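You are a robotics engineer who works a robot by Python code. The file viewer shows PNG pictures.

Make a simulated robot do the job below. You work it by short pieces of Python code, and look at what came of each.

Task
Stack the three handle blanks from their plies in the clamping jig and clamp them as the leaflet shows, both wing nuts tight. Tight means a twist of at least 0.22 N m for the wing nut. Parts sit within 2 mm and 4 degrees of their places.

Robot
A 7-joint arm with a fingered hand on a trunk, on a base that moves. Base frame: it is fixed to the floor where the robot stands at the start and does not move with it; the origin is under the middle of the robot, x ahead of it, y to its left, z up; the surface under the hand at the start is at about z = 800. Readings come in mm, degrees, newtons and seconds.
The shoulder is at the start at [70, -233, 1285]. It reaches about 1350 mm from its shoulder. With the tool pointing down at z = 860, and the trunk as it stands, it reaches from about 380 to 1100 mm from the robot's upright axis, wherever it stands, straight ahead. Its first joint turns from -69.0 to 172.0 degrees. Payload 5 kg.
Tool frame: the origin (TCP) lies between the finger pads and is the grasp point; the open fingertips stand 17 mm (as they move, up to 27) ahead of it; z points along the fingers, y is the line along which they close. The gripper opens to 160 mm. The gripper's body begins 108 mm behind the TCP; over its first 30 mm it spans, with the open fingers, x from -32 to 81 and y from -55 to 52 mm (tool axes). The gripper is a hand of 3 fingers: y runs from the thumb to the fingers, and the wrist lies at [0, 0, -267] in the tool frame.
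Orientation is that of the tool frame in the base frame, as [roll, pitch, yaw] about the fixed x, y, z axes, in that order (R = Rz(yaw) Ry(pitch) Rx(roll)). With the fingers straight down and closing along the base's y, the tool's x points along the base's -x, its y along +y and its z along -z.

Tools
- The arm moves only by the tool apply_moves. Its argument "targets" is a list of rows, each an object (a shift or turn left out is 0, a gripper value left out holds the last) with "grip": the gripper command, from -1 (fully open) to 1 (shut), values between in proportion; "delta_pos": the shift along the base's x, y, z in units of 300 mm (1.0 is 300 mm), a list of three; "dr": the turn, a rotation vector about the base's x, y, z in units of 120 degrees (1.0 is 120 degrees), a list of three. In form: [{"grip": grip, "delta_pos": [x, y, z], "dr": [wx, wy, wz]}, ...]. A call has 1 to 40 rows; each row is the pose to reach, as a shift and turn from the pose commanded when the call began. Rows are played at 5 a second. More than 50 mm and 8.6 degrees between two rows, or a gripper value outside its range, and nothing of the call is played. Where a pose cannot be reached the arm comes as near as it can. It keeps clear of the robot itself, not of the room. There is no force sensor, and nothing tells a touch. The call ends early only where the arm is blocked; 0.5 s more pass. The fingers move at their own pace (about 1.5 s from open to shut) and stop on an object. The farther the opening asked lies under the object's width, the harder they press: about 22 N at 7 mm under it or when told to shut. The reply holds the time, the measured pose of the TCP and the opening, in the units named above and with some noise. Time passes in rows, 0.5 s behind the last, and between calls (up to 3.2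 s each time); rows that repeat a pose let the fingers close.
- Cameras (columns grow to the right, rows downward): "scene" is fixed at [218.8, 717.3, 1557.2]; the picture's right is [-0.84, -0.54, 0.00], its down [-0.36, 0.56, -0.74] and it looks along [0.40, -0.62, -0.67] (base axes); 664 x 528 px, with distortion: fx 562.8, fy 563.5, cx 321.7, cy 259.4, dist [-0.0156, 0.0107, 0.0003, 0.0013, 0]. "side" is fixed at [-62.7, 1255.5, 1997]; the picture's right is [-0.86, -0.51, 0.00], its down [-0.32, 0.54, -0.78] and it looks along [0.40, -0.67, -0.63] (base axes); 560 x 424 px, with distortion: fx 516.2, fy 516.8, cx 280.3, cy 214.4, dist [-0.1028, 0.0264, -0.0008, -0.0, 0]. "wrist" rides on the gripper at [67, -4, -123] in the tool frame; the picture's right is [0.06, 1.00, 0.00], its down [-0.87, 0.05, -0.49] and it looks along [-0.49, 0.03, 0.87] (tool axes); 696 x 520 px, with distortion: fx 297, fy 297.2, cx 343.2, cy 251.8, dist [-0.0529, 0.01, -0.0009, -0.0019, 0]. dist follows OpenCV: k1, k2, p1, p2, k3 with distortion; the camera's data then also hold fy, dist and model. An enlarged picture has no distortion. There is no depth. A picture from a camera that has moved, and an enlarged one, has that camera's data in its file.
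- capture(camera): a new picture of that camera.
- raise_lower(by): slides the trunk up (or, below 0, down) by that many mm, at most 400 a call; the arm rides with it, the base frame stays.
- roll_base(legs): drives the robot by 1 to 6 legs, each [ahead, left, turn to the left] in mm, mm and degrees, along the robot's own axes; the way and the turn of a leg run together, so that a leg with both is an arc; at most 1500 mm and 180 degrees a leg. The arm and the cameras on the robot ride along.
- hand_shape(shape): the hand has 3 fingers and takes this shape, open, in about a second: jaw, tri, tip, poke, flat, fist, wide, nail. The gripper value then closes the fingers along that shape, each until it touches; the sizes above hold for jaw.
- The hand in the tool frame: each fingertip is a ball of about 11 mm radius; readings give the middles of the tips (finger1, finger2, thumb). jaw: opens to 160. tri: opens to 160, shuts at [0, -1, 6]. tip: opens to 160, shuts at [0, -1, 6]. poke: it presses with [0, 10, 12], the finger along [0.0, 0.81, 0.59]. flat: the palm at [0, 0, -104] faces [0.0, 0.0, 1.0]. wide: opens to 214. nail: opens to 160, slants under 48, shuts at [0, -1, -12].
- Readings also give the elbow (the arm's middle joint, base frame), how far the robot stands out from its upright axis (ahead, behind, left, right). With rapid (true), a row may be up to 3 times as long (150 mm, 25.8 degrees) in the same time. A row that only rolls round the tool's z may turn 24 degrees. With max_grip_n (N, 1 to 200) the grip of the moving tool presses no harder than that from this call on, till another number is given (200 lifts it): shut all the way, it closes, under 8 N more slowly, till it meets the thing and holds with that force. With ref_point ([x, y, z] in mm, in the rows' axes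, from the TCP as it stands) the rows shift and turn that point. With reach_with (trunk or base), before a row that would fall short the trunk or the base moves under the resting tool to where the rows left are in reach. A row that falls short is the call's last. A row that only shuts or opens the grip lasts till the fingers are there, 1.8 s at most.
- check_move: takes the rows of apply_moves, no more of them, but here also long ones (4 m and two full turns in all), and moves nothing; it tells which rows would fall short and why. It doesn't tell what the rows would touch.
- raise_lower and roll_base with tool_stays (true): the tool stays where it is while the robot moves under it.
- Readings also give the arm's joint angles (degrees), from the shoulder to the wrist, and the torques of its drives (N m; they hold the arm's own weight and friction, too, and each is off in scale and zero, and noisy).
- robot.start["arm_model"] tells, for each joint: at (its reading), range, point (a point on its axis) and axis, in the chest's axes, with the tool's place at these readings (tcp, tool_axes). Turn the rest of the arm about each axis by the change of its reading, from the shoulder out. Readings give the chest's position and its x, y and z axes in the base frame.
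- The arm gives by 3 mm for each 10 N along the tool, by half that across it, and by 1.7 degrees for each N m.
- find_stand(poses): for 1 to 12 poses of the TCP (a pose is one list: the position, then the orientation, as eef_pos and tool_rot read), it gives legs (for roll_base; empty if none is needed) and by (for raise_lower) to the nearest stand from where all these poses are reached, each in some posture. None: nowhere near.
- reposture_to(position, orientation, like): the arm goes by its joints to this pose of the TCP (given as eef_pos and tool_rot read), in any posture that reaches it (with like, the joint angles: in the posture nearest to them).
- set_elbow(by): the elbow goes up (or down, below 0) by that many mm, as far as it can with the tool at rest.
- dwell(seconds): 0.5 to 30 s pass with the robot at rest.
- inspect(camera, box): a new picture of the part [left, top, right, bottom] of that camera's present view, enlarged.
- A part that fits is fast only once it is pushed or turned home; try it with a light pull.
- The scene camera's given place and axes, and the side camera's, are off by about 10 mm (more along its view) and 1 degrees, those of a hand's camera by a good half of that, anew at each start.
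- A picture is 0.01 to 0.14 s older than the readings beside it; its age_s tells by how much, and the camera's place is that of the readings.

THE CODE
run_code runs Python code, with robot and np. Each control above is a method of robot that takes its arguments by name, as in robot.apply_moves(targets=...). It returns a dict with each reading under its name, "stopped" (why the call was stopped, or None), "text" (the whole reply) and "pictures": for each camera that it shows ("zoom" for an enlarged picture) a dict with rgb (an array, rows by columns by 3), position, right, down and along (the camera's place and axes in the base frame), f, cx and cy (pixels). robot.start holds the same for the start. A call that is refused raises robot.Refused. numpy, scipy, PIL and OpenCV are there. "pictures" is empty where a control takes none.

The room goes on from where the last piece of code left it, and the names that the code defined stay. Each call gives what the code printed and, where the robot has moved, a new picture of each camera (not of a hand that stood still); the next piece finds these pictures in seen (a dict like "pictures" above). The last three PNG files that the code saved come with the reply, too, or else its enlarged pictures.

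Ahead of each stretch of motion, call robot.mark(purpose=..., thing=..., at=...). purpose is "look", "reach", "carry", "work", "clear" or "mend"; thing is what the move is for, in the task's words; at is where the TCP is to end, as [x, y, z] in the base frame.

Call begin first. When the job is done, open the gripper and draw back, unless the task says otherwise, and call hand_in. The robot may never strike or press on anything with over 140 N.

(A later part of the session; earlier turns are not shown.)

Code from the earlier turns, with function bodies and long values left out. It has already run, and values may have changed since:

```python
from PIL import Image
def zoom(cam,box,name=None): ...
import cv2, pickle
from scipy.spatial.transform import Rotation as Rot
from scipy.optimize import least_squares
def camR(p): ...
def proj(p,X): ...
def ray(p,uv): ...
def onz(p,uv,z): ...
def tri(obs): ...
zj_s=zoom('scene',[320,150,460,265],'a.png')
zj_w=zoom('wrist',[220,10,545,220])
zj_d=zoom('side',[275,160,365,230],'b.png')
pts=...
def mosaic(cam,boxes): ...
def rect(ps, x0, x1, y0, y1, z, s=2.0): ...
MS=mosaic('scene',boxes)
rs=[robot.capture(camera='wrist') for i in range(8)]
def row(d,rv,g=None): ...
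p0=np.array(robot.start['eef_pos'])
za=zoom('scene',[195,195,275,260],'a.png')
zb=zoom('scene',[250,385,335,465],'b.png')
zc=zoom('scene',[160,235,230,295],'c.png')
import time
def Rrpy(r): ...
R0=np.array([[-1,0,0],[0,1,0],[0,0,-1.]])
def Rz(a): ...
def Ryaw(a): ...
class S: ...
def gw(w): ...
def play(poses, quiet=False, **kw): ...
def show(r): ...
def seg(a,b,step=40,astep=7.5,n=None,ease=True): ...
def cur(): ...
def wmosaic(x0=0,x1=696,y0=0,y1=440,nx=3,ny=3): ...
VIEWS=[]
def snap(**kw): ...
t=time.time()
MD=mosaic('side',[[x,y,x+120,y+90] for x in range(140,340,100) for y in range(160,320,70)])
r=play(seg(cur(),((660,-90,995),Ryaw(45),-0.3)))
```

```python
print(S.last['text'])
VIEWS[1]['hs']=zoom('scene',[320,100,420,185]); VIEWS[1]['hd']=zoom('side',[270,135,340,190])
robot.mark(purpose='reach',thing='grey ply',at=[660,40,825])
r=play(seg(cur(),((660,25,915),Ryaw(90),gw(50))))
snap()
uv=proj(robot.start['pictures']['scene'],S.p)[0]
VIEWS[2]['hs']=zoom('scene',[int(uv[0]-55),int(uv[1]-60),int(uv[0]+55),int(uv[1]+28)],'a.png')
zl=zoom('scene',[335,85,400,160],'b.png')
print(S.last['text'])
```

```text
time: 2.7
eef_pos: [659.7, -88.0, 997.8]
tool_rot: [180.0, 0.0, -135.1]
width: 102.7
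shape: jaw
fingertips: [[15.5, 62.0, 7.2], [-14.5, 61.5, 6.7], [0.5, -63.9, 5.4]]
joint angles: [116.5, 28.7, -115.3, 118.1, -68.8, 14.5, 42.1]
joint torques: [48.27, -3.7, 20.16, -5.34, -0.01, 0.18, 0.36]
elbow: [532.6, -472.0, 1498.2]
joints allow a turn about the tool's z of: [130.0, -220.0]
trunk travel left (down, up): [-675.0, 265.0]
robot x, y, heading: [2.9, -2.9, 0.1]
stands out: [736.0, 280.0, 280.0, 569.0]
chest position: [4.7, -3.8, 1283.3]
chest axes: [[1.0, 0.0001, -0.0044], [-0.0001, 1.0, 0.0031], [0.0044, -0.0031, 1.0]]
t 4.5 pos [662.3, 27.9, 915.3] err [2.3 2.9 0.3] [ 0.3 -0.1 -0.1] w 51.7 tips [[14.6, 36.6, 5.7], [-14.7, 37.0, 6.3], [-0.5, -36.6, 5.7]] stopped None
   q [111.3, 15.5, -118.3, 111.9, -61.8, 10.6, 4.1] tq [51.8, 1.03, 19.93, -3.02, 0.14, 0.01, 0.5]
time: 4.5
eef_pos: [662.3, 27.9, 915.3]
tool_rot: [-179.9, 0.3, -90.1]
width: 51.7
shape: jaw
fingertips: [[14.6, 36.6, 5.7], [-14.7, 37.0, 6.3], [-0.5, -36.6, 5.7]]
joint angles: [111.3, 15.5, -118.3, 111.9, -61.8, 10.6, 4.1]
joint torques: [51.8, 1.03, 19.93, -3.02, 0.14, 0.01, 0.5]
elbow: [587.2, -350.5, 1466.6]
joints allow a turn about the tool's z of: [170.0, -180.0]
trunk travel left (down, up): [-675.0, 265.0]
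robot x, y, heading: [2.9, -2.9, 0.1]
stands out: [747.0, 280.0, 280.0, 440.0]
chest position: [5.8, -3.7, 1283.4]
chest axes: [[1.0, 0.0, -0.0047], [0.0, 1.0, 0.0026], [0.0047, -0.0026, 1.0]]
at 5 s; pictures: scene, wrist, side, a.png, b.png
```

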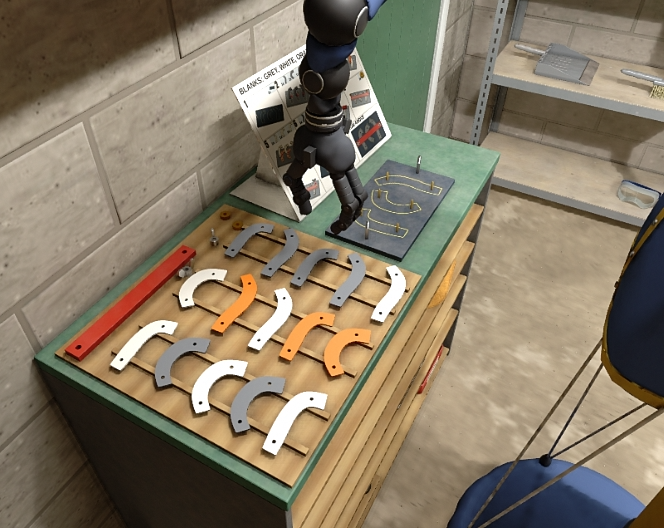

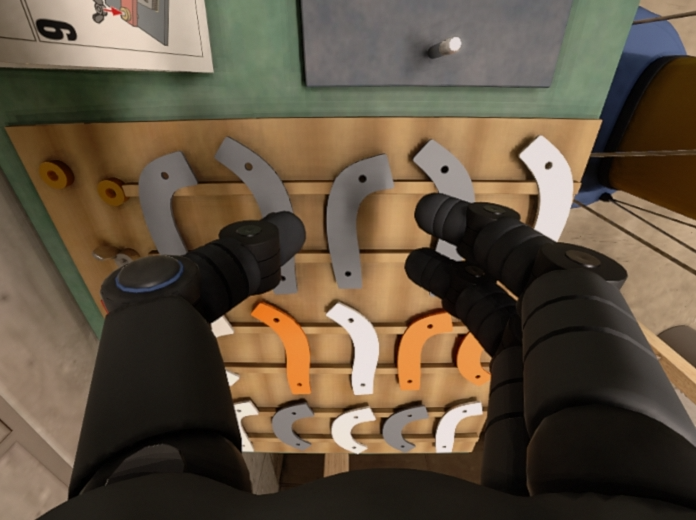

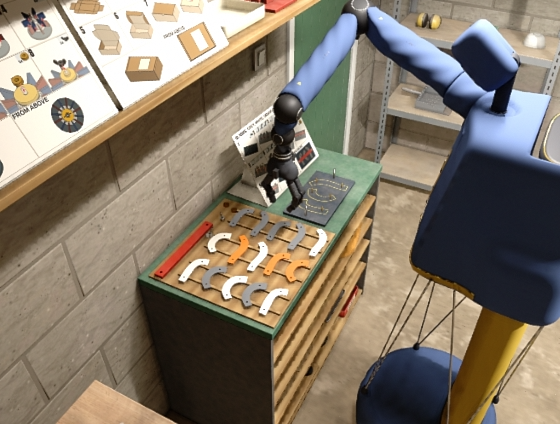

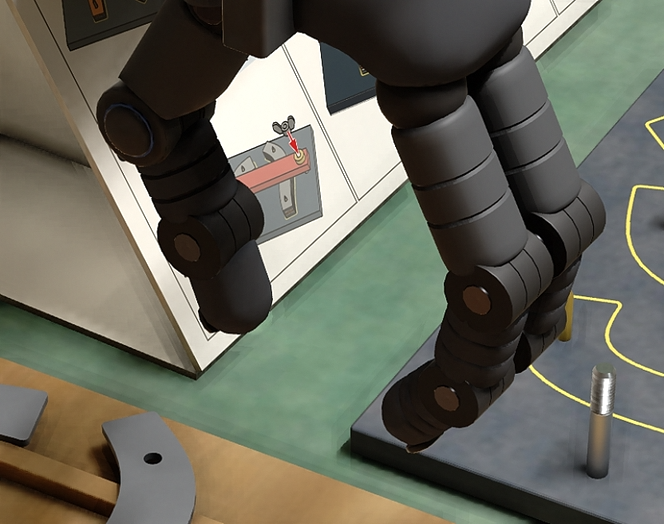

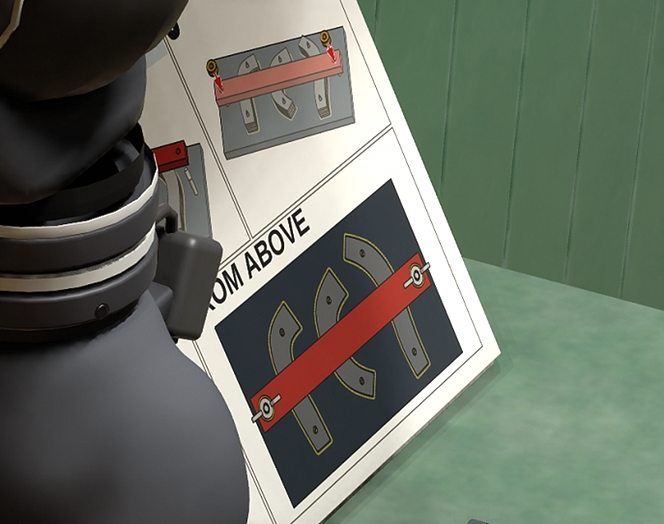

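```python
from scipy import ndimage as ndi
def sample(ps,X):
    X=np.array(X,float); sh=X.shape[:-1]; Xf=X.reshape(-1,3)
    out=np.zeros((len(Xf),3),np.float32);best=np.full(len(Xf),0.)
    for p in ps:
        uv=proj(p,Xf);h,w=p['rgb'].shape[:2]
        m=np.minimum(np.minimum(uv[:,0],w-1-uv[:,0]),np.minimum(uv[:,1],h-1-uv[:,1]))
        m=np.where(((Xf-p['position'])@p['along']>1),m,-1)
        k=m>best
        if k.any():
            for c in range(3): out[k,c]=ndi.map_coordinates(p['rgb'][...,c],[uv[k,1],uv[k,0]],order=1,output=np.float32)
            best[k]=m[k]
    return out.reshape(sh+(3,)),(best>0).reshape(sh)
def patch(ps,c,half,s,ex=(0,-1,0),ey=(-1,0,0)):
    a=(np.arange(int(2*half*s))+0.5)/s-half
    X=np.array(c,float)+a[None,:,None]*np.array(ex,float)+a[:,None,None]*np.array(ey,float)
    return sample(ps,X)[0]
def fitcirc(P,r0=None):
    c=P.mean(0)
    f=lambda x:np.linalg.norm(P-x[:2],axis=1)-(x[2] if r0 is None else r0)
    o=least_squares(f,[c[0],c[1],np.linalg.norm(P-c,axis=1).mean()],loss='cauchy',f_scale=0.08)
    return o.x[:2],(o.x[2] if r0 is None else r0),np.median(np.abs(f(o.x)))
def hole(ps,c,r=3.25,search=3.0,ex=np.array([1.,0,0]),ey=np.array([0,1.,0])):
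    c=np.array(c,float)
    if search>0:
        s=5;half=search+r+2.5
        im=patch(ps,c,half,s,ex,ey);n=im.shape[0]
        k=int((r+2.2)*s);yy,xx=np.mgrid[-k:k+1,-k:k+1]/s;rr=np.hypot(xx,yy)
        kin=(rr<r-0.4).astype(np.float32);kin/=kin.sum();ko=((rr>r+0.4)&(rr<r+2)).astype(np.float32);ko/=ko.sum()
        mo=cv2.filter2D(im,-1,ko);vo=np.maximum(cv2.filter2D(im*im,-1,ko)-mo*mo,0).sum(2)
        di=np.maximum(cv2.filter2D(im*im,-1,kin)-2*mo*cv2.filter2D(im,-1,kin)+mo*mo,0).sum(2)
        sc=np.sqrt(di)-2*np.sqrt(vo)
        a=(np.arange(n)+0.5)/s-half; sc[np.hypot(a[None],a[:,None])>search]=-1e9
        j,i=np.unravel_index(sc.argmax(),sc.shape); c=c+a[i]*ex+a[j]*ey
    for it in range(3):
        th=np.arange(48)*2*np.pi/48; rs=np.arange(r-1.3,r+1.8,0.05)
        d=np.cos(th)[:,None]*ex+np.sin(th)[:,None]*ey
        I,ok=sample(ps,c+d[:,None,:]*rs[None,:,None])
        if not ok.all(): return None
        ref=np.median(I[:,-10:],axis=1); sp=np.median(np.abs(ref-np.median(ref,0)).sum(1))
        D=ndi.gaussian_filter1d(np.linalg.norm(I-ref[:,None],axis=2),1.5,axis=1)
        P=[]
        for t,Dr in zip(th,D):
            th0=max(14,0.12*Dr.max()); idx=np.where(Dr[:-8]>th0)[0]
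            if len(idx)==0: continue
            k=idx[-1]; pk=Dr[max(0,k-12):k+1].max(); idx=np.where(Dr[:-8]>pk/2)[0]; k=idx[-1]
            fr=(Dr[k]-pk/2)/max(Dr[k]-Dr[k+1],1e-6); q=rs[k]+0.05*min(fr,1)
            P.append((q*np.cos(t),q*np.sin(t)))
        if len(P)<24: return None
        cc,rr,e=fitcirc(np.array(P)); 
        if np.linalg.norm(cc)>3: return None
        c=c+cc[0]*ex+cc[1]*ey
    return c,rr,e,sp
HP={'JW1':((82,302),(227,312)),'CG1':((100,435),(227,430)),'CW1':((95,569),(221,564)),'CG2':((106,684),(233,679)),'JW2':((108,784),(253,794)),
'CW2':((339,296),(466,291)),'SO':((326,445),(493,411)),'SW1':((332,569),(500,535)),'JO':((348,659),(493,669)),'CO':((366,790),(493,785)),
'JG1':((585,270),(730,281)),'SG1':((579,426),(746,391)),'JG2':((592,525),(738,535)),'SG2':((587,671),(755,637)),'SW2':((600,802),(767,768))}
def tv(u,v): return np.array([1000-v/1.6,460-u/1.6,810])
def ncoord(p,X):
    c=camR(p)@(np.array(X)-p['position']); return c[:2]/c[2]
OBS={}  # (view,feature)->normalised coords
H0={}
for k,(a,b) in HP.items():
    o=[]
    for i,q in enumerate((a,b)):
        h=hole(MS,tv(*q)); o.append(h); H0[k+'ab'[i]]=h[0]; OBS[('scene',k+'ab'[i])]=ncoord(MS[0],h[0])
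    d=o[1][0]-o[0][0]
    print(k,o[0][0].round(1),o[1][0].round(1),'r',round(o[0][1],2),round(o[1][1],2),'e',round(o[0][2],2),round(o[1][2],2),'L',np.linalg.norm(d).round(2),'ang',np.degrees(np.arctan2(d[1],d[0])).round(2))
ims=[rect(v['ps'],420,1000,-420,460,810,0.8) for v in VIEWS]+[rect(MD,420,1000,-420,460,810,0.8)]
Image.fromarray(np.vstack([np.hstack(ims[:2]),np.hstack(ims[2:])])).save('a.png')
```

```text
JW1 [811.2 408.7 810. ] [805. 318. 810.] r 3.17 3.18 e 0.02 0.02 L 90.95 ang -93.92
CG1 [727.9 397.1 810. ] [731.  317.9 810. ] r 3.18 3.15 e 0.02 0.02 L 79.29 ang -87.71
CW1 [644.5 400.6 810. ] [647.6 321.4 810. ] r 3.16 3.17 e 0.02 0.02 L 79.24 ang -87.73
CG2 [572.7 393.4 810. ] [575.7 314.1 810. ] r 3.17 3.2 e 0.02 0.03 L 79.29 ang -87.82
JW2 [509.9 392.3 810. ] [503.6 301.7 810. ] r 3.16 3.18 e 0.02 0.02 L 90.82 ang -93.96
CW2 [814.9 248.1 810. ] [818.1 168.7 810. ] r 3.16 3.15 e 0.02 0.02 L 79.52 ang -87.67
SO [722.  256.3 810. ] [743.4 151.7 810. ] r 3.19 3.21 e 0.02 0.02 L 106.77 ang -78.46
SW1 [644.2 252.1 810. ] [665.7 147.5 810. ] r 3.15 3.17 e 0.02 0.02 L 106.75 ang -78.42
JO [587.8 242.5 810. ] [581.6 151.8 810. ] r 3.17 3.17 e 0.02 0.02 L 90.93 ang -93.94
CO [506.6 231.  810. ] [509.7 151.5 810. ] r 3.16 3.16 e 0.02 0.03 L 79.5 ang -87.75
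JG1 [831.  94. 810.] [824.6   3.4 810. ] r 3.16 3.18 e 0.02 0.03 L 90.91 ang -94.06
SG1 [734.1  98.1 810. ] [755.6  -6.6 810. ] r 3.17 3.17 e 0.02 0.03 L 106.93 ang -78.42
JG2 [672.   89.7 810. ] [665.8  -1.1 810. ] r 3.16 3.19 e 0.02 0.03 L 91.01 ang -93.96
SG2 [580.6  93.  810. ] [601.9 -11.7 810. ] r 3.18 3.18 e 0.02 0.02 L 106.84 ang -78.48
SW2 [498.7  84.7 810. ] [519.9 -19.8 810. ] r 3.15 3.17 e 0.02 0.02 L 106.64 ang -78.52
at 5 s; pictures: a.png
```

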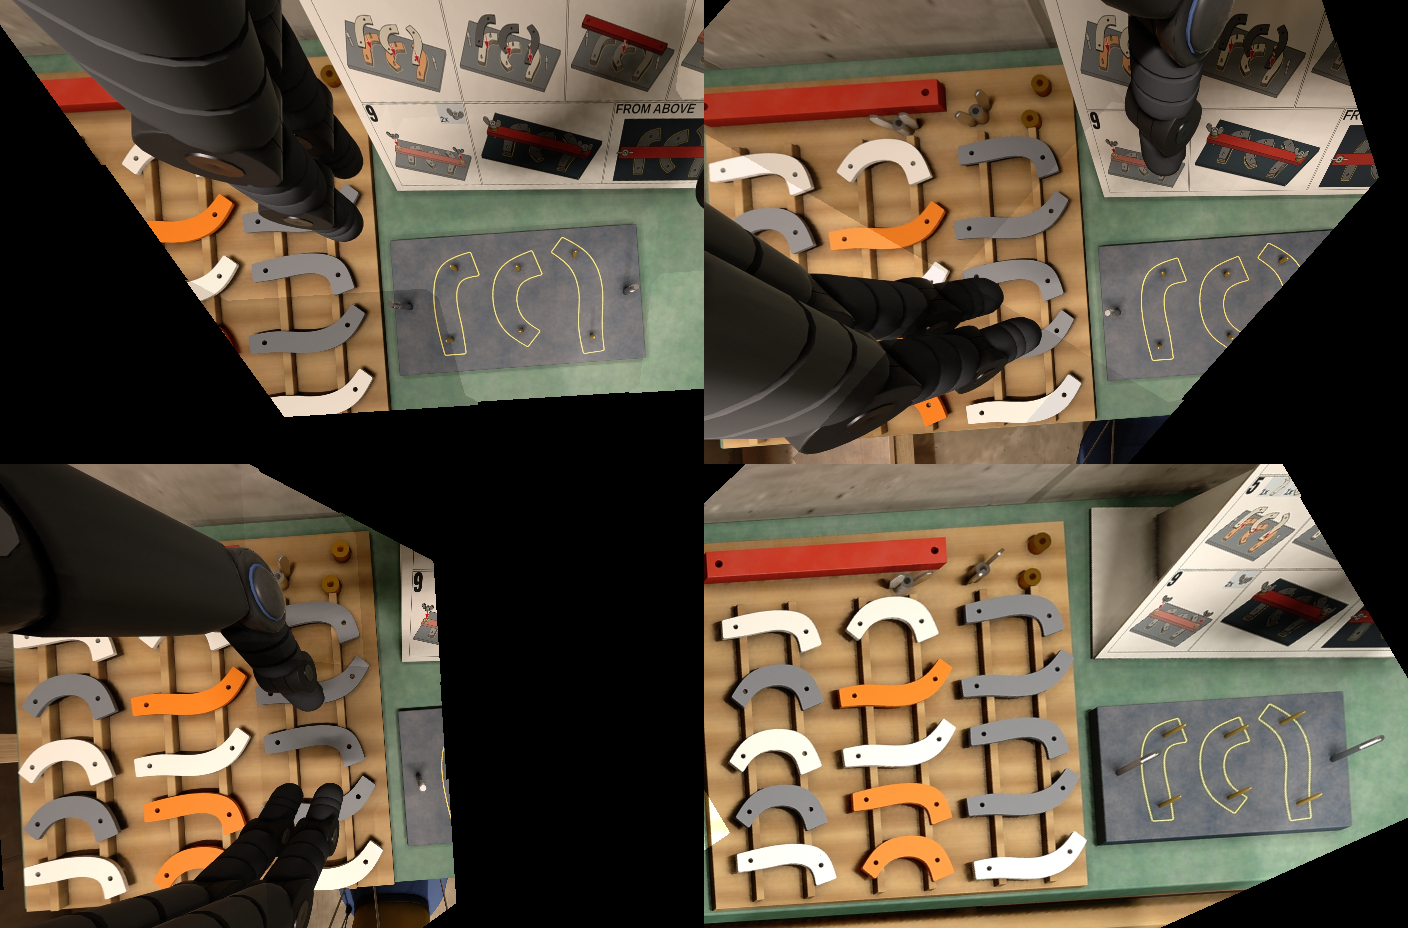

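```python
man={0:{'JG2a':(265,271),'JG2b':(338,274),'SG2a':(265,342),'SG2b':(348,324),'SW2b':(354,390),'SOb':(214,214),'SW1b':(219,276),'SG1a':(258,221)},
1:{'JG1a':(270,153),'JG1b':(341,159),'SG1a':(265,229),'SG1b':(347,212),'SW2a':(278,412),'SW2b':(359,396),'SOa':(141,239),'SOb':(224,222),'CW2a':(149,165)},
2:{'JG2a':(277,279),'JG2b':(348,284),'SOa':(146,241),'SOb':(228,224),'CW1a':(34,301),'CW1b':(96,299),'JOa':(158,347),'JOb':(229,351),'SW2b':(367,394),'JG1b':(346,158)},
'side':{'JW1a':(32,163),'JW1b':(105,167),'SW2a':(281,408),'SW2b':(365,391),'JG1b':(347,152),'JW2a':(46,399)}}
PS={'scene':MS,'side':MD,0:VIEWS[0]['ps'],1:VIEWS[1]['ps'],2:VIEWS[2]['ps']}
HH={}
for v,m in man.items():
    A=np.array([H0[k][:2] for k in m]);B=np.array([[1000-q[1]/0.8,460-q[0]/0.8] for q in m.values()])
    Hm,_=cv2.findHomography(A,B);HH[v]=Hm;n=[]
    for k,X in H0.items():
        q=Hm@[X[0],X[1],1];q=q[:2]/q[2]
        h=hole(PS[v],[q[0],q[1],810],search=3.5)
        if h and 2.9<h[1]<3.5 and h[2]<0.09 and h[3]<12:
            OBS[(v,k)]=ncoord(PS[v][0],h[0]);n.append((k,round(h[1],2),round(h[2],2)))
    print(v,len(n),n)
# jig outline corners (scene top view pixel coordinates)
JC={'j1':(940,705),'j2':(983,701),'j3':(1012,540),'j4':(996,493),'c1':(1109,689),'c2':(1135,657),'c3':(1142,540),'c4':(1123,492),'s1':(1225,706),'s2':(1268,700),'s3':(1186,465),'s4':(1163,495)}
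def yel(im): 
    im=im.astype(np.float32); return np.clip((im[...,0]+im[...,1])/2-im[...,2]*0.9-25,0,None)*(im[...,1]>0.85*im[...,0])
def match(psA,cA,psB,cB,half=7,search=8,s=6):
    a=yel(patch(psA,cA,half,s,(1,0,0),(0,1,0)));b=yel(patch(psB,cB,half+search,s,(1,0,0),(0,1,0)))
    a=cv2.GaussianBlur(a,(0,0),2);b=cv2.GaussianBlur(b,(0,0),2)
    if b.max()<5: return None,0
    r=cv2.matchTemplate(b,a,cv2.TM_CCOEFF_NORMED);j,i=np.unravel_index(r.argmax(),r.shape)
    if not(0<j<r.shape[0]-1 and 0<i<r.shape[1]-1): return None,0
    f=lambda m,c,p:0.5*(m-p)/(m-2*c+p)
    return np.array(cB,float)+[(i+f(r[j,i-1],r[j,i],r[j,i+1]))/s-search,(j+f(r[j-1,i],r[j,i],r[j+1,i]))/s-search,0],r.max()
for k,q in JC.items():
    X=tv(*q);H0[k]=X;OBS[('scene',k)]=ncoord(MS[0],X)
    for v in (0,1,'side'):
        g=HH[v]@[X[0],X[1],1];g=g[:2]/g[2]
        Y,sc=match(MS,X,PS[v],[g[0],g[1],810],search=12)
        if sc>0.8: OBS[(v,k)]=ncoord(PS[v][0],Y)
        print(k,v,round(sc,2),None if Y is None else (Y[:2]-g).round(1),end='; ')
    print()
```

```text
0 9 [('CW2a', np.float64(3.28), np.float64(0.07)), ('SOb', np.float64(3.28), np.float64(0.07)), ('SW1b', np.float64(3.19), np.float64(0.04)), ('SG1a', np.float64(3.13), np.float64(0.04)), ('JG2a', np.float64(3.1), np.float64(0.02)), ('JG2b', np.float64(3.09), np.float64(0.03)), ('SG2a', np.float64(3.1), np.float64(0.03)), ('SG2b', np.float64(3.09), np.float64(0.02)), ('SW2b', np.float64(3.08), np.float64(0.02))]
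1 12 [('CW2a', np.float64(3.25), np.float64(0.09)), ('CW2b', np.float64(3.22), np.float64(0.04)), ('SOa', np.float64(3.25), np.float64(0.07)), ('SOb', np.float64(3.25), np.float64(0.04)), ('COb', np.float64(3.4), np.float64(0.07)), ('JG1a', np.float64(3.11), np.float64(0.04)), ('JG1b', np.float64(3.08), np.float64(0.03)), ('SG1a', np.float64(3.1), np.float64(0.02)), ('SG1b', np.float64(3.08), np.float64(0.03)), ('SG2b', np.float64(3.05), np.float64(0.01)), ('SW2a', np.float64(3.1), np.float64(0.02)), ('SW2b', np.float64(3.09), np.float64(0.03))]
2 17 [('JW1b', np.float64(3.21), np.float64(0.05)), ('CG1a', np.float64(3.17), np.float64(0.09)), ('CG1b', np.float64(3.13), np.float64(0.05)), ('CW1b', np.float64(3.22), np.float64(0.08)), ('CG2b', np.float64(3.18), np.float64(0.08)), ('SOa', np.float64(3.21), np.float64(0.06)), ('SOb', np.float64(3.12), np.float64(0.02)), ('SW1a', np.float64(3.19), np.float64(0.06)), ('SW1b', np.float64(3.13), np.float64(0.04)), ('JOa', np.float64(3.19), np.float64(0.06)), ('JOb', np.float64(3.15), np.float64(0.03)), ('JG1b', np.float64(3.06), np.float64(0.01)), ('SG1a', np.float64(3.0), np.float64(0.05)), ('SG1b', np.float64(3.1), np.float64(0.02)), ('JG2a', np.float64(3.06), np.float64(0.02)), ('SG2b', np.float64(3.09), np.float64(0.02)), ('SW2b', np.float64(3.11), np.float64(0.02))]
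side 19 [('JW1a', np.float64(3.11), np.float64(0.07)), ('JW1b', np.float64(3.15), np.float64(0.07)), ('CG1a', np.float64(3.16), np.float64(0.07)), ('CG1b', np.float64(3.09), np.float64(0.07)), ('CW1a', np.float64(3.11), np.float64(0.05)), ('CW1b', np.float64(3.2), np.float64(0.08)), ('CG2a', np.float64(3.09), np.float64(0.06)), ('CG2b', np.float64(3.13), np.float64(0.07)), ('JW2a', np.float64(3.11), np.float64(0.06)), ('JW2b', np.float64(3.12), np.float64(0.09)), ('SW1a', np.float64(3.11), np.float64(0.08)), ('JOa', np.float64(3.15), np.float64(0.06)), ('COa', np.float64(3.14), np.float64(0.08)), ('SG1a', np.float64(3.12), np.float64(0.06)), ('SG1b', np.float64(3.22), np.float64(0.08)), ('JG2a', np.float64(3.16), np.float64(0.06)), ('JG2b', np.float64(3.18), np.float64(0.08)), ('SG2a', np.float64(3.11), np.float64(0.06)), ('SG2b', np.float64(3.12), np.float64(0.05))]
j1 0 1.0 [-5.   3.8]; j1 1 1.0 [-9.2 -8.1]; j1 side 1.0 [ 5.  11.2]; 
j2 0 1.0 [-8.  -7.3]; j2 1 1.0 [ -5.3 -10.7]; j2 side 0 None; 
j3 0 1.0 [ -4.3 -11.8]; j3 1 0 None; j3 side 1.0 [-10.5   4.5]; 
j4 0 1.0 [ 8.2 -2.8]; j4 1 0.99 [ 5.3 -6.2]; j4 side 0 None; 
c1 0 0.99 [ 2.9 -0.3]; c1 1 0.89 [2. 2.]; c1 side 0.93 [ 4.7 -1.1]; 
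c2 0 1.0 [ 3.2 -8.8]; c2 1 1.0 [ 2.2 -8.3]; c2 side 1.0 [  1.7 -11.5]; 
c3 0 1.0 [-11.5  -2.5]; c3 1 1.0 [-6.8 -4.2]; c3 side 1.0 [ 6.4 -9.7]; 
c4 0 0.99 [-1.6  2.9]; c4 1 0.99 [ 6.  -6.2]; c4 side 1.0 [  8.6 -10.1]; 
s1 0 1.0 [3.5 3.5]; s1 1 0 None; s1 side 1.0 [-3.5  8.2]; 
s2 0 0.99 [3.3 5.4]; s2 1 0 None; s2 side 0.93 [ 5.1 -1. ]; 
s3 0 0.99 [-2.9  6.2]; s3 1 1.0 [ -9.7 -10.1]; s3 side 0.94 [2.6 2.5]; 
s4 0 0.99 [-1.6  4.7]; s4 1 1.0 [-8.8 -2.2]; s4 side 0.94 [3.1 1.9];
at 5 s; pictures: none, as the robot has not moved
```

```python
def match(psA,cA,psB,cB,half=7,search=8,s=6):
    a=yel(patch(psA,cA,half,s,(1,0,0),(0,1,0)));b=yel(patch(psB,cB,half+search,s,(1,0,0),(0,1,0)))
    a=cv2.GaussianBlur(a,(0,0),2).astype(np.float32);b=cv2.GaussianBlur(b,(0,0),2).astype(np.float32)
    if b.max()<5: return None,0
    b=b+np.random.RandomState(0).randn(*b.shape).astype(np.float32)*0.5
    r=cv2.matchTemplate(b,a,cv2.TM_CCOEFF_NORMED);j,i=np.unravel_index(r.argmax(),r.shape)
    if not(0<j<r.shape[0]-1 and 0<i<r.shape[1]-1): return None,0
    f=lambda m,c,p:0.5*(m-p)/(m-2*c+p)
    return np.array(cB,float)+[(i+f(r[j,i-1],r[j,i],r[j,i+1]))/s-search,(j+f(r[j-1,i],r[j,i],r[j+1,i]))/s-search,0],r.max()
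for k,q in JC.items():
    X=H0[k]
    for v in (0,1,'side'):
        OBS.pop((v,k),None)
        g=HH[v]@[X[0],X[1],1];g=g[:2]/g[2]
        Y,sc=match(MS,X,PS[v],[g[0],g[1],810],search=10)
        if sc>0.85: OBS[(v,k)]=ncoord(PS[v][0],Y)
        print(k,v,round(sc,2),None if Y is None else (Y[:2]-g).round(1),end='; ')
    print()
# nominal mount from the pictures
for v in VIEWS:
    p=v['ps'][0]; print((v['R'].T@(p['position']-v['p'])).round(2),(camR(p)@v['R']).round(4).tolist())
Image.fromarray(rect(VIEWS[0]['ps'],520,740,-360,-20,815,3)).save('a.png')
zf=[zoom('wrist',[240,190,330,270],'b.png'),zoom('wrist',[385,180,495,300],'c.png')]
```

```text
j1 0 0.99 [ 2.9 -5.2]; j1 1 1.0 [ 5.4 -8. ]; j1 side 0.95 [ 4.3 -1.6]; 
j2 0 0.99 [ 2.9 -4.2]; j2 1 0.99 [ 5.5 -8.1]; j2 side 0.93 [ 4.4 -1.5]; 
j3 0 0.99 [ 0.1 -1.6]; j3 1 0.99 [ 5.5 -6.5]; j3 side 0.93 [3.2 0.9]; 
j4 0 0.99 [-0.9 -1.7]; j4 1 0.99 [ 5.3 -6.2]; j4 side 0.93 [2.7 1.3]; 
c1 0 0.99 [ 2.9 -0.3]; c1 1 0 None; c1 side 0.93 [ 4.7 -1.1]; 
c2 0 0.93 [2.3 0.9]; c2 1 0 None; c2 side 0.9 [ 4.6 -0.6]; 
c3 0 0.99 [-0.4  3.1]; c3 1 0.98 [ 6.3 -6.5]; c3 side 0.93 [3.4 1.3]; 
c4 0 0.99 [-1.6  3. ]; c4 1 0.99 [ 6.  -6.2]; c4 side 0.93 [2.8 1.7]; 
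s1 0 1.0 [3.5 3.5]; s1 1 0 None; s1 side 0.93 [ 5.1 -1.3]; 
s2 0 0.99 [3.3 5.4]; s2 1 0 None; s2 side 0.93 [ 5.1 -1. ]; 
s3 0 0.99 [-2.9  6.2]; s3 1 0.99 [ 6.3 -5.8]; s3 side 0.94 [2.6 2.5]; 
s4 0 0.99 [-1.6  4.7]; s4 1 0.99 [ 6.4 -6.1]; s4 side 0.94 [3.1 1.9]; 
[  65.33   -3.8  -122.27] [[0.0616, 0.9981, -0.0021], [-0.8675, 0.0525, -0.4947], [-0.4936, 0.0322, 0.8691]]
[  66.6    -3.79 -121.2 ] [[0.0613, 0.9982, 0.0011], [-0.8692, 0.054, -0.4915], [-0.4906, 0.0291, 0.8709]]
[  67.15   -3.73 -123.35] [[0.0644, 0.998, -0.002], [-0.8696, 0.0553, -0.4908], [-0.4897, 0.0333, 0.8712]]
at 5 s; pictures: a.png, b.png, c.png
```

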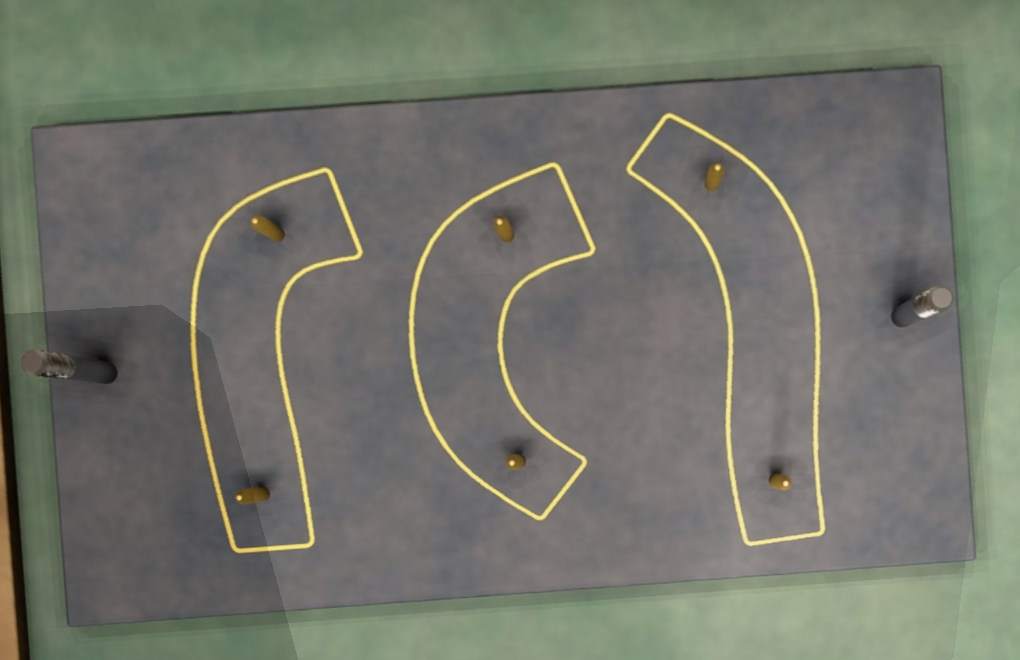

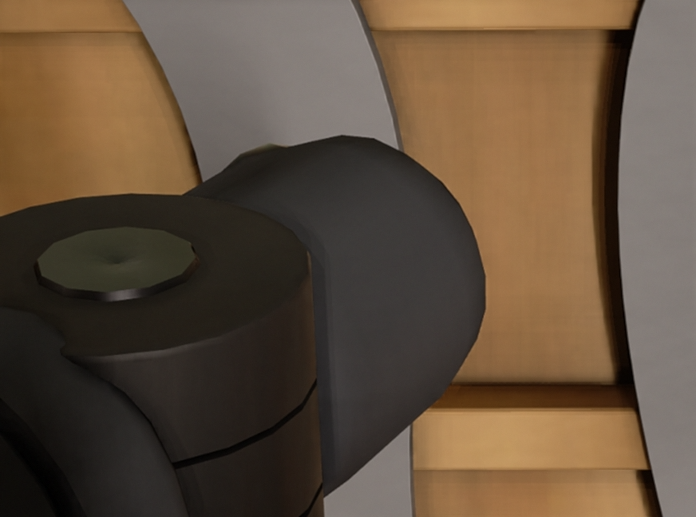

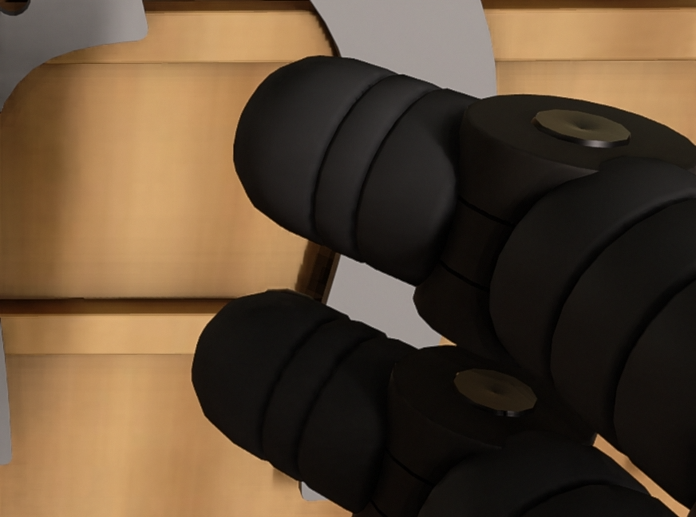

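```python
def refine_sil(p,pts,c,R=6):
    g=p['rgb'].astype(np.float32).max(2);out=[]
    for q in pts:
        d=np.array(q,float)-c;d/=np.linalg.norm(d);ts=np.arange(-R,R,0.25)
        P=np.array(q,float)+ts[:,None]*d
        I=ndi.gaussian_filter1d(ndi.map_coordinates(g,[P[:,1],P[:,0]],order=1),2)
        k=np.abs(np.gradient(I)).argmax();out.append(P[k])
    return np.array(out)
def nc_uv(p,uv): return (np.array(uv,float)-[p['cx'],p['cy']])/p['f']
SIL=[]  # (camview, handview, tip index, normalised points)
def addsil(cv_,hv,ti,p,pts,c):
    P=refine_sil(p,pts,np.array(c,float)); SIL.append((cv_,hv,ti,nc_uv(p,P)))
addsil(2,2,2,zf[0],[(345,136),(375,139),(405,153),(435,176),(460,207),(478,245),(485,280),(484,310),(472,345)],(345,280))
addsil(2,2,0,zf[1],[(330,56),(300,58),(275,72),(250,100),(236,130),(234,160),(243,188),(262,210)],(325,150))
addsil(2,2,1,zf[1],[(270,290),(245,294),(222,305),(203,330),(193,358),(194,388),(205,412),(222,432)],(275,370))
hs=VIEWS[2]['hs']
addsil('scene',2,2,hs,[(272,295),(270,310),(262,323),(248,332),(233,334)],(236,297))
addsil('scene',2,1,hs,[(391,388),(384,400),(382,412),(385,427),(393,438)],(418,412))
Image.fromarray(VIEWS[1]['hs']['rgb']).save('a.png')
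Image.fromarray(hs['rgb'][260:480,170:500]).resize((990,660),Image.BICUBIC).save('b.png')
```

```text
at 5 s; pictures: a.png, b.png
```

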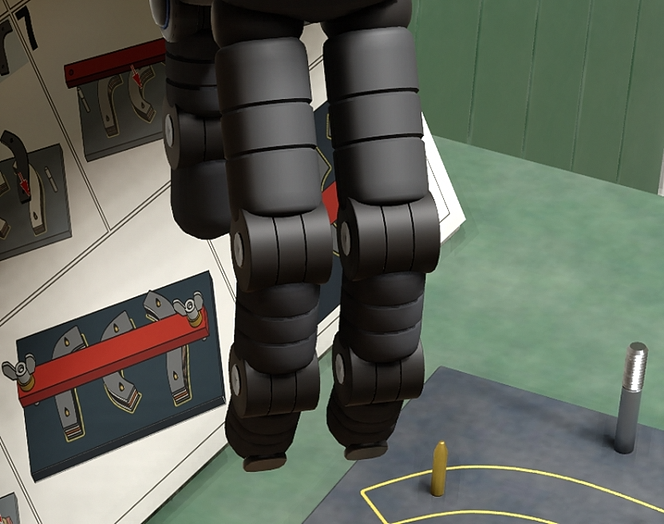

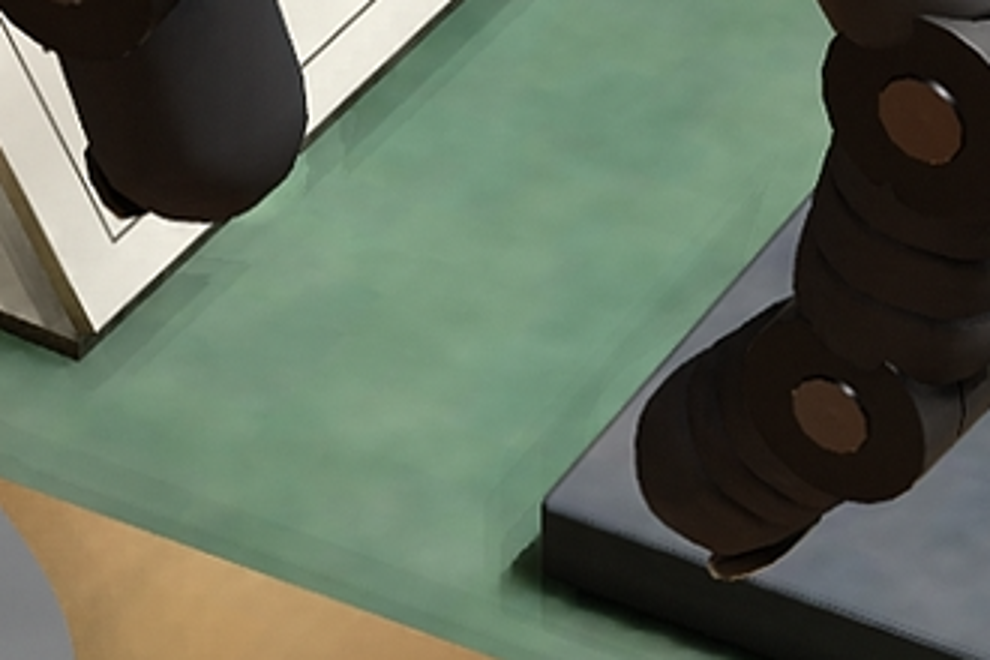

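```python
hs1=VIEWS[1]['hs']
addsil('scene',1,2,hs1,[(171,205),(175,220),(185,231),(200,237),(215,238)],(207,203))
addsil('scene',1,1,hs1,[(226,428),(228,440),(234,450)],(260,428))
addsil('scene',1,0,hs1,[(327,418),(330,431),(337,441)],(361,416))
def E(rv): return Rot.from_rotvec(np.radians(rv)).as_matrix()
def ortho(M): u,s,vt=np.linalg.svd(M); return u@vt
Mt=np.array([66.7,-3.8,-122.6]); MR=ortho(np.mean([camR(v['ps'][0])@v['R'] for v in VIEWS],0))   # nominal mount (rows: camera axes in tool frame)
FIX={'scene':(ortho(camR(MS[0])),MS[0]['position']),'side':(ortho(camR(MD[0])),MD[0]['position'])}
def toolprior(v,mode):
    p=v['ps'][0]; Rc=ortho(camR(p)).T@MR; pc=p['position']-Rc@Mt
    if mode=='read': return v['p'],v['R']
    if mode=='cam': return pc,Rc
    return (pc+v['p'])/2,ortho(Rc+v['R'])
def BA(mode='both',sp=0.6,sr=0.12,verbose=True):
    feats=sorted({k for _,k in OBS}); vs=sorted({v for v,_ in OBS if not isinstance(v,str)})
    grp=lambda k:'ply' if k[0] in 'JCS' else 'jig'
    pri={v:toolprior(VIEWS[v],mode) for v in vs}
    nf=len(feats);fi={k:i for i,k in enumerate(feats)}
    x0=np.r_[np.zeros(18),811,815,11,np.zeros(6*len(vs)),np.array([H0[k][:2] for k in feats]).ravel()]
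    byv={}
    for (v,k),n in OBS.items(): byv.setdefault(v,[]).append((fi[k],n))
    byv={v:(np.array([i for i,_ in l]),np.array([n for _,n in l])) for v,l in byv.items()}
    isply=np.array([grp(k)=='ply' for k in feats])
    def unpack(x):
        cams={};tools={}
        for i,c in enumerate(('scene','side')): cams[c]=(FIX[c][0]@E(x[6*i+3:6*i+6]).T,FIX[c][1]+x[6*i:6*i+3])
        mt=Mt+x[12:15];mR=MR@E(x[15:18]).T
        for i,v in enumerate(vs):
            d=x[21+6*i:27+6*i];p=pri[v][0]+d[:3];R=E(d[3:])@pri[v][1];tools[v]=(p,R);cams[v]=(mR@R.T,p+R@mt)
        X=np.c_[x[21+6*len(vs):].reshape(-1,2),np.where(isply,x[18],x[19])]
        return cams,tools,X,mt,mR
    def res(x,det=False):
        cams,tools,X,mt,mR=unpack(x);r=[];D={}
        for v,(idx,n) in byv.items():
            c=(X[idx]-cams[v][1])@cams[v][0].T; e=(c[:,:2]/c[:,2:]-n)*c[:,2:]
            D[v]=e; r.append((e/(0.15 if v=='side' else 0.08)).ravel())
        for cv_,hv,ti,n in SIL:
            C=tools[hv][0]+tools[hv][1]@VIEWS[hv]['tips'][ti];c=cams[cv_][0]@(C-cams[cv_][1])
            d=np.c_[n,np.ones(len(n))];d/=np.linalg.norm(d,axis=1)[:,None]
            e=np.linalg.norm(np.cross(d,c),axis=1)-x[20];D[(cv_,hv,ti)]=e;r.append(e/(0.35*np.sqrt(len(n))))
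        r+=[x[0:3]/10,x[3:6]/1,x[6:9]/10,x[9:12]/1,x[12:15]/5,x[15:18]/0.6,[(x[20]-11)/0.4]]
        for i in range(len(vs)): r+=[x[21+6*i:24+6*i]/sp,x[24+6*i:27+6*i]/sr]
        return D if det else np.concatenate(r)
    o=least_squares(res,x0,x_scale=1.0); o=least_squares(res,o.x,loss='soft_l1',f_scale=2)
    x=o.x;cams,tools,X,mt,mR=unpack(x);sd=np.sqrt(np.diag(np.linalg.inv(o.jac.T@o.jac)))
    if verbose:
        print(mode,'cost',round(o.cost,1),'scene',x[:6].round(2),'side',x[6:12].round(2),'\n mount',x[12:18].round(2),sd[12:18].round(2),'zply,zjig,R',x[18:21].round(2),sd[18:21].round(2))
        for i,v in enumerate(vs): print('  view',v,x[21+6*i:27+6*i].round(2),'true-cmd',(tools[v][0]-VIEWS[v]['cp']).round(2),Rot.from_matrix(tools[v][1]@VIEWS[v]['cR'].T).as_rotvec(degrees=True).round(2))
        print('  ',{k:round(float(np.sqrt((e**2).mean())),2) for k,e in res(x,True).items()})
    return dict(cams=cams,tools=tools,X={k:X[i] for k,i in fi.items()},mt=mt,mR=mR,zply=x[18],zjig=x[19])
for m in('read','cam','both'): B=BA(m)
```

```text
read cost 33.0 scene [ 5.75 -1.08 -9.76  0.15  0.25  0.1 ] side [ 3.57  5.12  3.01 -0.16 -0.11 -0.27] 
 mount [ 0.4  -5.48 -6.12  0.66  0.05  0.69] [0.34 0.32 0.59 0.07 0.08 0.16] zply,zjig,R [819.18 814.5   10.57] [0.71 0.72 0.19]
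  view 0 [ 0.32  0.15  0.09  0.04 -0.08 -0.06] true-cmd [0.32 0.15 0.09] [ 0.04 -0.08 -0.06]
  view 1 [-0.15  0.36 -0.42 -0.01 -0.04 -0.05] true-cmd [-0.45  2.36  2.38] [-0.01 -0.04 -0.15]
  view 2 [-0.2  -0.56  0.34 -0.11  0.06  0.1 ] true-cmd [2.1  2.34 0.64] [ 0.19 -0.04 -0.  ]
   {'scene': 0.03, 0: 0.02, 1: 0.03, 2: 0.03, 'side': 0.04, (2, 2, 2): 0.81, (2, 2, 0): 0.59, (2, 2, 1): 0.54, ('scene', 2, 2): 0.83, ('scene', 2, 1): 0.27, ('scene', 1, 2): 0.84, ('scene', 1, 1): 0.28, ('scene', 1, 0): 0.45}
cam cost 32.1 scene [  4.38  -4.85 -11.34   0.15   0.25   0.31] side [ 0.84 -0.93  0.41 -0.16 -0.11 -0.05] 
 mount [ 0.18 -5.76 -5.79  0.67  0.05  0.49] [0.34 0.32 0.58 0.07 0.07 0.16] zply,zjig,R [819.22 814.56  10.56] [0.72 0.73 0.19]
  view 0 [-0.32  0.14 -0.19 -0.03  0.07  0.01] true-cmd [ 1.38  0.23 -0.34] [ 0.04 -0.08 -0.04]
  view 1 [0.1  0.34 0.71 0.12 0.01 0.03] true-cmd [0.04 2.1  2.04] [-0.01 -0.04 -0.13]
  view 2 [ 0.19 -0.47 -0.41 -0.01  0.02  0.  ] true-cmd [2.18 1.75 0.51] [ 0.19 -0.03  0.02]
   {'scene': 0.03, 0: 0.02, 1: 0.03, 2: 0.03, 'side': 0.04, (2, 2, 2): 0.72, (2, 2, 0): 0.49, (2, 2, 1): 0.45, ('scene', 2, 2): 0.82, ('scene', 2, 1): 0.23, ('scene', 1, 2): 0.98, ('scene', 1, 1): 0.22, ('scene', 1, 0): 0.56}
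both cost 30.8 scene [  5.08  -2.97 -10.57   0.15   0.25   0.2 ] side [ 2.22  2.08  1.68 -0.16 -0.11 -0.16] 
 mount [ 0.29 -5.62 -5.95  0.67  0.05  0.59] [0.34 0.32 0.58 0.07 0.07 0.16] zply,zjig,R [819.19 814.52  10.56] [0.7  0.7  0.19]
  view 0 [ 0.    0.14 -0.06  0.   -0.   -0.02] true-cmd [ 0.85  0.19 -0.13] [ 0.04 -0.08 -0.05]
  view 1 [-0.02  0.35  0.13  0.05 -0.02 -0.01] true-cmd [-0.2   2.23  2.2 ] [-0.01 -0.04 -0.14]
  view 2 [-0.   -0.52 -0.05 -0.06  0.04  0.05] true-cmd [2.14 2.04 0.56] [ 0.19 -0.04  0.01]
   {'scene': 0.03, 0: 0.02, 1: 0.03, 2: 0.03, 'side': 0.04, (2, 2, 2): 0.76, (2, 2, 0): 0.54, (2, 2, 1): 0.49, ('scene', 2, 2): 0.83, ('scene', 2, 1): 0.25, ('scene', 1, 2): 0.91, ('scene', 1, 1): 0.23, ('scene', 1, 0): 0.51}
at 5 s; pictures: none, as the robot has not moved
```

```python
import inspect as _i
def BA(mode='both',sp=0.6,sr=0.1,verbose=True):
    feats=sorted({k for _,k in OBS}); vs=sorted({v for v,_ in OBS if not isinstance(v,str)})
    pri={v:toolprior(VIEWS[v],mode) for v in vs}
    fi={k:i for i,k in enumerate(feats)}
    x0=np.r_[np.zeros(18),819,815,10.5,np.zeros(6*len(vs)),np.array([H0[k][:2] for k in feats]).ravel()]
    byv={}
    for (v,k),n in OBS.items(): byv.setdefault(v,[]).append((fi[k],n))
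    byv={v:(np.array([i for i,_ in l]),np.array([n for _,n in l])) for v,l in byv.items()}
    isply=np.array([k[0] in 'JCS' for k in feats])
    def unpack(x):
        cams={};tools={}
        for i,c in enumerate(('scene','side')): cams[c]=(FIX[c][0]@E(x[6*i+3:6*i+6]).T,FIX[c][1]+x[6*i:6*i+3])
        mt=Mt+x[12:15];mR=MR@E(x[15:18]).T
        for i,v in enumerate(vs):
            d=x[21+6*i:27+6*i];p=pri[v][0]+d[:3];R=E(d[3:])@pri[v][1];tools[v]=(p,R);cams[v]=(mR@R.T,p+R@mt)
        X=np.c_[x[21+6*len(vs):].reshape(-1,2),np.where(isply,x[18],x[19])]
        return cams,tools,X,mt,mR
    def res(x,det=False):
        cams,tools,X,mt,mR=unpack(x);r=[];D={}
        for v,(idx,n) in byv.items():
            c=(X[idx]-cams[v][1])@cams[v][0].T; e=(c[:,:2]/c[:,2:]-n)*c[:,2:]
            D[v]=e; r.append((e/(0.1 if v=='side' else 0.06)).ravel())
        for cv_,hv,ti,n in SIL:
            C=tools[hv][0]+tools[hv][1]@VIEWS[hv]['tips'][ti];c=cams[cv_][0]@(C-cams[cv_][1])
            d=np.c_[n,np.ones(len(n))];d/=np.linalg.norm(d,axis=1)[:,None]
            e=np.linalg.norm(np.cross(d,c),axis=1)-x[20]-(1.0 if ti==2 else 0);D[(cv_,hv,ti)]=e;r.append(e/(0.35*np.sqrt(len(n))))
        r+=[x[0:3]/10,x[3:6]/1,x[6:9]/10,x[9:12]/1,x[12:15]/5,x[15:18]/0.6,[(x[20]-10.7)/0.5]]
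        for i in range(len(vs)): r+=[x[21+6*i:24+6*i]/sp,x[24+6*i:27+6*i]/sr]
        return D if det else np.concatenate(r)
    o=least_squares(res,x0,x_scale=1.0); o=least_squares(res,o.x,loss='soft_l1',f_scale=2)
    x=o.x;cams,tools,X,mt,mR=unpack(x);sd=np.sqrt(np.diag(np.linalg.inv(o.jac.T@o.jac)))
    if verbose:
        print(mode,'cost',round(o.cost,1),'scene',x[:6].round(2),'side',x[6:12].round(2),'\n mount',x[12:18].round(2),sd[12:18].round(2),'zply,zjig,R',x[18:21].round(2),sd[18:21].round(2))
        for i,v in enumerate(vs): print('  view',v,x[21+6*i:27+6*i].round(2),'true-cmd',(tools[v][0]-VIEWS[v]['cp']).round(2),Rot.from_matrix(tools[v][1]@VIEWS[v]['cR'].T).as_rotvec(degrees=True).round(2))
        print('  ',{k:round(float(np.sqrt((e**2).mean())),2) for k,e in res(x,True).items()})
    return dict(cams=cams,tools=tools,X={k:X[i] for k,i in fi.items()},mt=mt,mR=mR,zply=x[18],zjig=x[19])
B=BA()
def setcam(p,cam):
    q=dict(p);q['right'],q['down'],q['along']=cam[0];q['position']=cam[1];return q
def fixs(p): return setcam(p,B['cams']['scene'])
def fixd(p): return setcam(p,B['cams']['side'])
cS=[fixs(p) for p in MS];cD=[fixd(p) for p in MD];cW={v:[setcam(p,B['cams'][v]) for p in VIEWS[v]['ps']] for v in (0,1,2)}
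for k,(a,b,c) in pts.items():
    X,r=tri([(fixs(zj_s),a),(setcam(zj_w,B['cams'][0]),b),(fixd(zj_d),c)]); print(k,X.round(1),r)
for k in HP:
    a,b=B['X'][k+'a'],B['X'][k+'b'];d=b-a;print(k,a.round(1),b.round(1),np.linalg.norm(d).round(2),np.degrees(np.arctan2(d[1],d[0])).round(2))
# tray corner and rail corner from two cameras
print('tray corner',tri([(fixs(za),(248,72)),(setcam(seen['wrist'],B['cams'][2]),(6,126))]))
Image.fromarray(rect(cS,420,1000,-420,460,B['zply'],1.6)).save('a.png')
```

```text
both cost 39.7 scene [  3.43  -5.27 -11.48   0.16   0.25   0.35] side [-0.31 -1.95 -0.06 -0.15 -0.11 -0.01] 
 mount [ 0.18 -5.22 -5.81  0.65  0.05  0.43] [0.31 0.3  0.57 0.06 0.06 0.15] zply,zjig,R [819.6  814.93  10.08] [0.69 0.7  0.19]
  view 0 [ 0.03  0.1  -0.16 -0.01 -0.   -0.03] true-cmd [ 0.88  0.15 -0.24] [ 0.02 -0.08 -0.06]
  view 1 [ 0.05  0.27  0.12  0.04 -0.03 -0.02] true-cmd [-0.14  2.16  2.19] [-0.02 -0.06 -0.15]
  view 2 [-0.08 -0.36  0.08 -0.06  0.02  0.04] true-cmd [2.06 2.2  0.69] [ 0.19 -0.06 -0.  ]
   {'scene': 0.03, 0: 0.02, 1: 0.03, 2: 0.03, 'side': 0.04, (2, 2, 2): 0.44, (2, 2, 0): 0.62, (2, 2, 1): 0.35, ('scene', 2, 2): 0.96, ('scene', 2, 1): 0.26, ('scene', 1, 2): 0.57, ('scene', 1, 1): 0.32, ('scene', 1, 0): 0.29}
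c_far_wall [ 718.4 -346.4  813.4] [array([-0.1,  0.5]), array([-0. , -0.1]), array([-0. , -0.4])]
c_far_rob [ 550.  -355.8  814.9] [array([-0.1,  1.1]), array([0.3, 0.5]), array([ 0.3, -0.9])]
c_near_rob [530.4 -49.4 813.5] [array([-0.7, -0.8]), array([ 0.1, -0. ]), array([0.5, 0.5])]
c_near_wall [698.1 -37.7 813. ] [array([0.4, 0.4]), array([-0. , -0.3]), array([-0.6, -0.5])]
S1 [ 577.5 -287.6  837.9] [array([-0.4, -0.2]), array([-0.6, -1.5]), array([-0.7,  0.2])]
S2 [ 677.9 -266.8  838.3] [array([ 0.5, -0.3]), array([0. , 0.2]), array([-0.2,  0.3])]
C1 [ 585.1 -202.1  836.6] [array([-0.4,  0. ]), array([-0.1, -0.5]), array([-0. , -0.1])]
C2 [ 661.4 -198.9  836.7] [array([ 0.7, -0. ]), array([0.2, 1. ]), array([0.3, 0.3])]
J1 [ 574.6 -115.2  837.3] [array([-0. , -0.3]), array([0. , 0.2]), array([0.2, 0.2])]
J2 [ 662.1 -121.5  837. ] [array([ 0.2, -0.5]), array([0.1, 0.5]), array([0.2, 0.5])]
studF [ 632.5 -331.   859.9] [array([-0.1, -0.3]), array([-0.1, -0.2]), array([-0. ,  0.2])]
studN [615.7 -63.4 858.3] [array([-0.4,  1.1]), array([0. , 0.8]), array([ 0.8, -0.6])]
JW1 [794.  419.  819.6] [788.3 331.3 819.6] 87.86 -93.68
CG1 [713.6 407.2 819.6] [717.  330.6 819.6] 76.65 -87.45
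CW1 [633.1 409.9 819.6] [636.5 333.4 819.6] 76.62 -87.48
CG2 [563.8 402.3 819.6] [567.1 325.7 819.6] 76.64 -87.51
JW2 [503.1 400.8 819.6] [497.5 313.1 819.6] 87.89 -93.67
CW2 [798.2 263.9 819.6] [801.6 187.4 819.6] 76.67 -87.46
SO [708.5 271.1 819.6] [729.6 170.3 819.6] 102.92 -78.19
SW1 [633.6 266.4 819.6] [654.7 165.6 819.6] 102.95 -78.17
JO [579.2 256.6 819.6] [573.5 168.9 819.6] 87.85 -93.67
CO [500.6 244.7 819.6] [504.  167.9 819.6] 76.87 -87.46
JG1 [814.2 115.5 819.6] [808.5  28.  819.6] 87.74 -93.75
SG1 [720.9 118.6 819.6] [742.   17.8 819.6] 102.98 -78.18
JG2 [661.1 109.8 819.6] [655.4  22.2 819.6] 87.8 -93.71
SG2 [572.9 112.  819.6] [593.9  11.3 819.6] 102.95 -78.18
SW2 [493.7 103.4 819.6] [514.8   2.6 819.6] 102.97 -78.18
tray corner (array([935.81436325,  -2.24153865, 807.42779015]), [array([0.9, 1.5]), array([-0.8, -0. ])])
at 5 s; pictures: a.png
```

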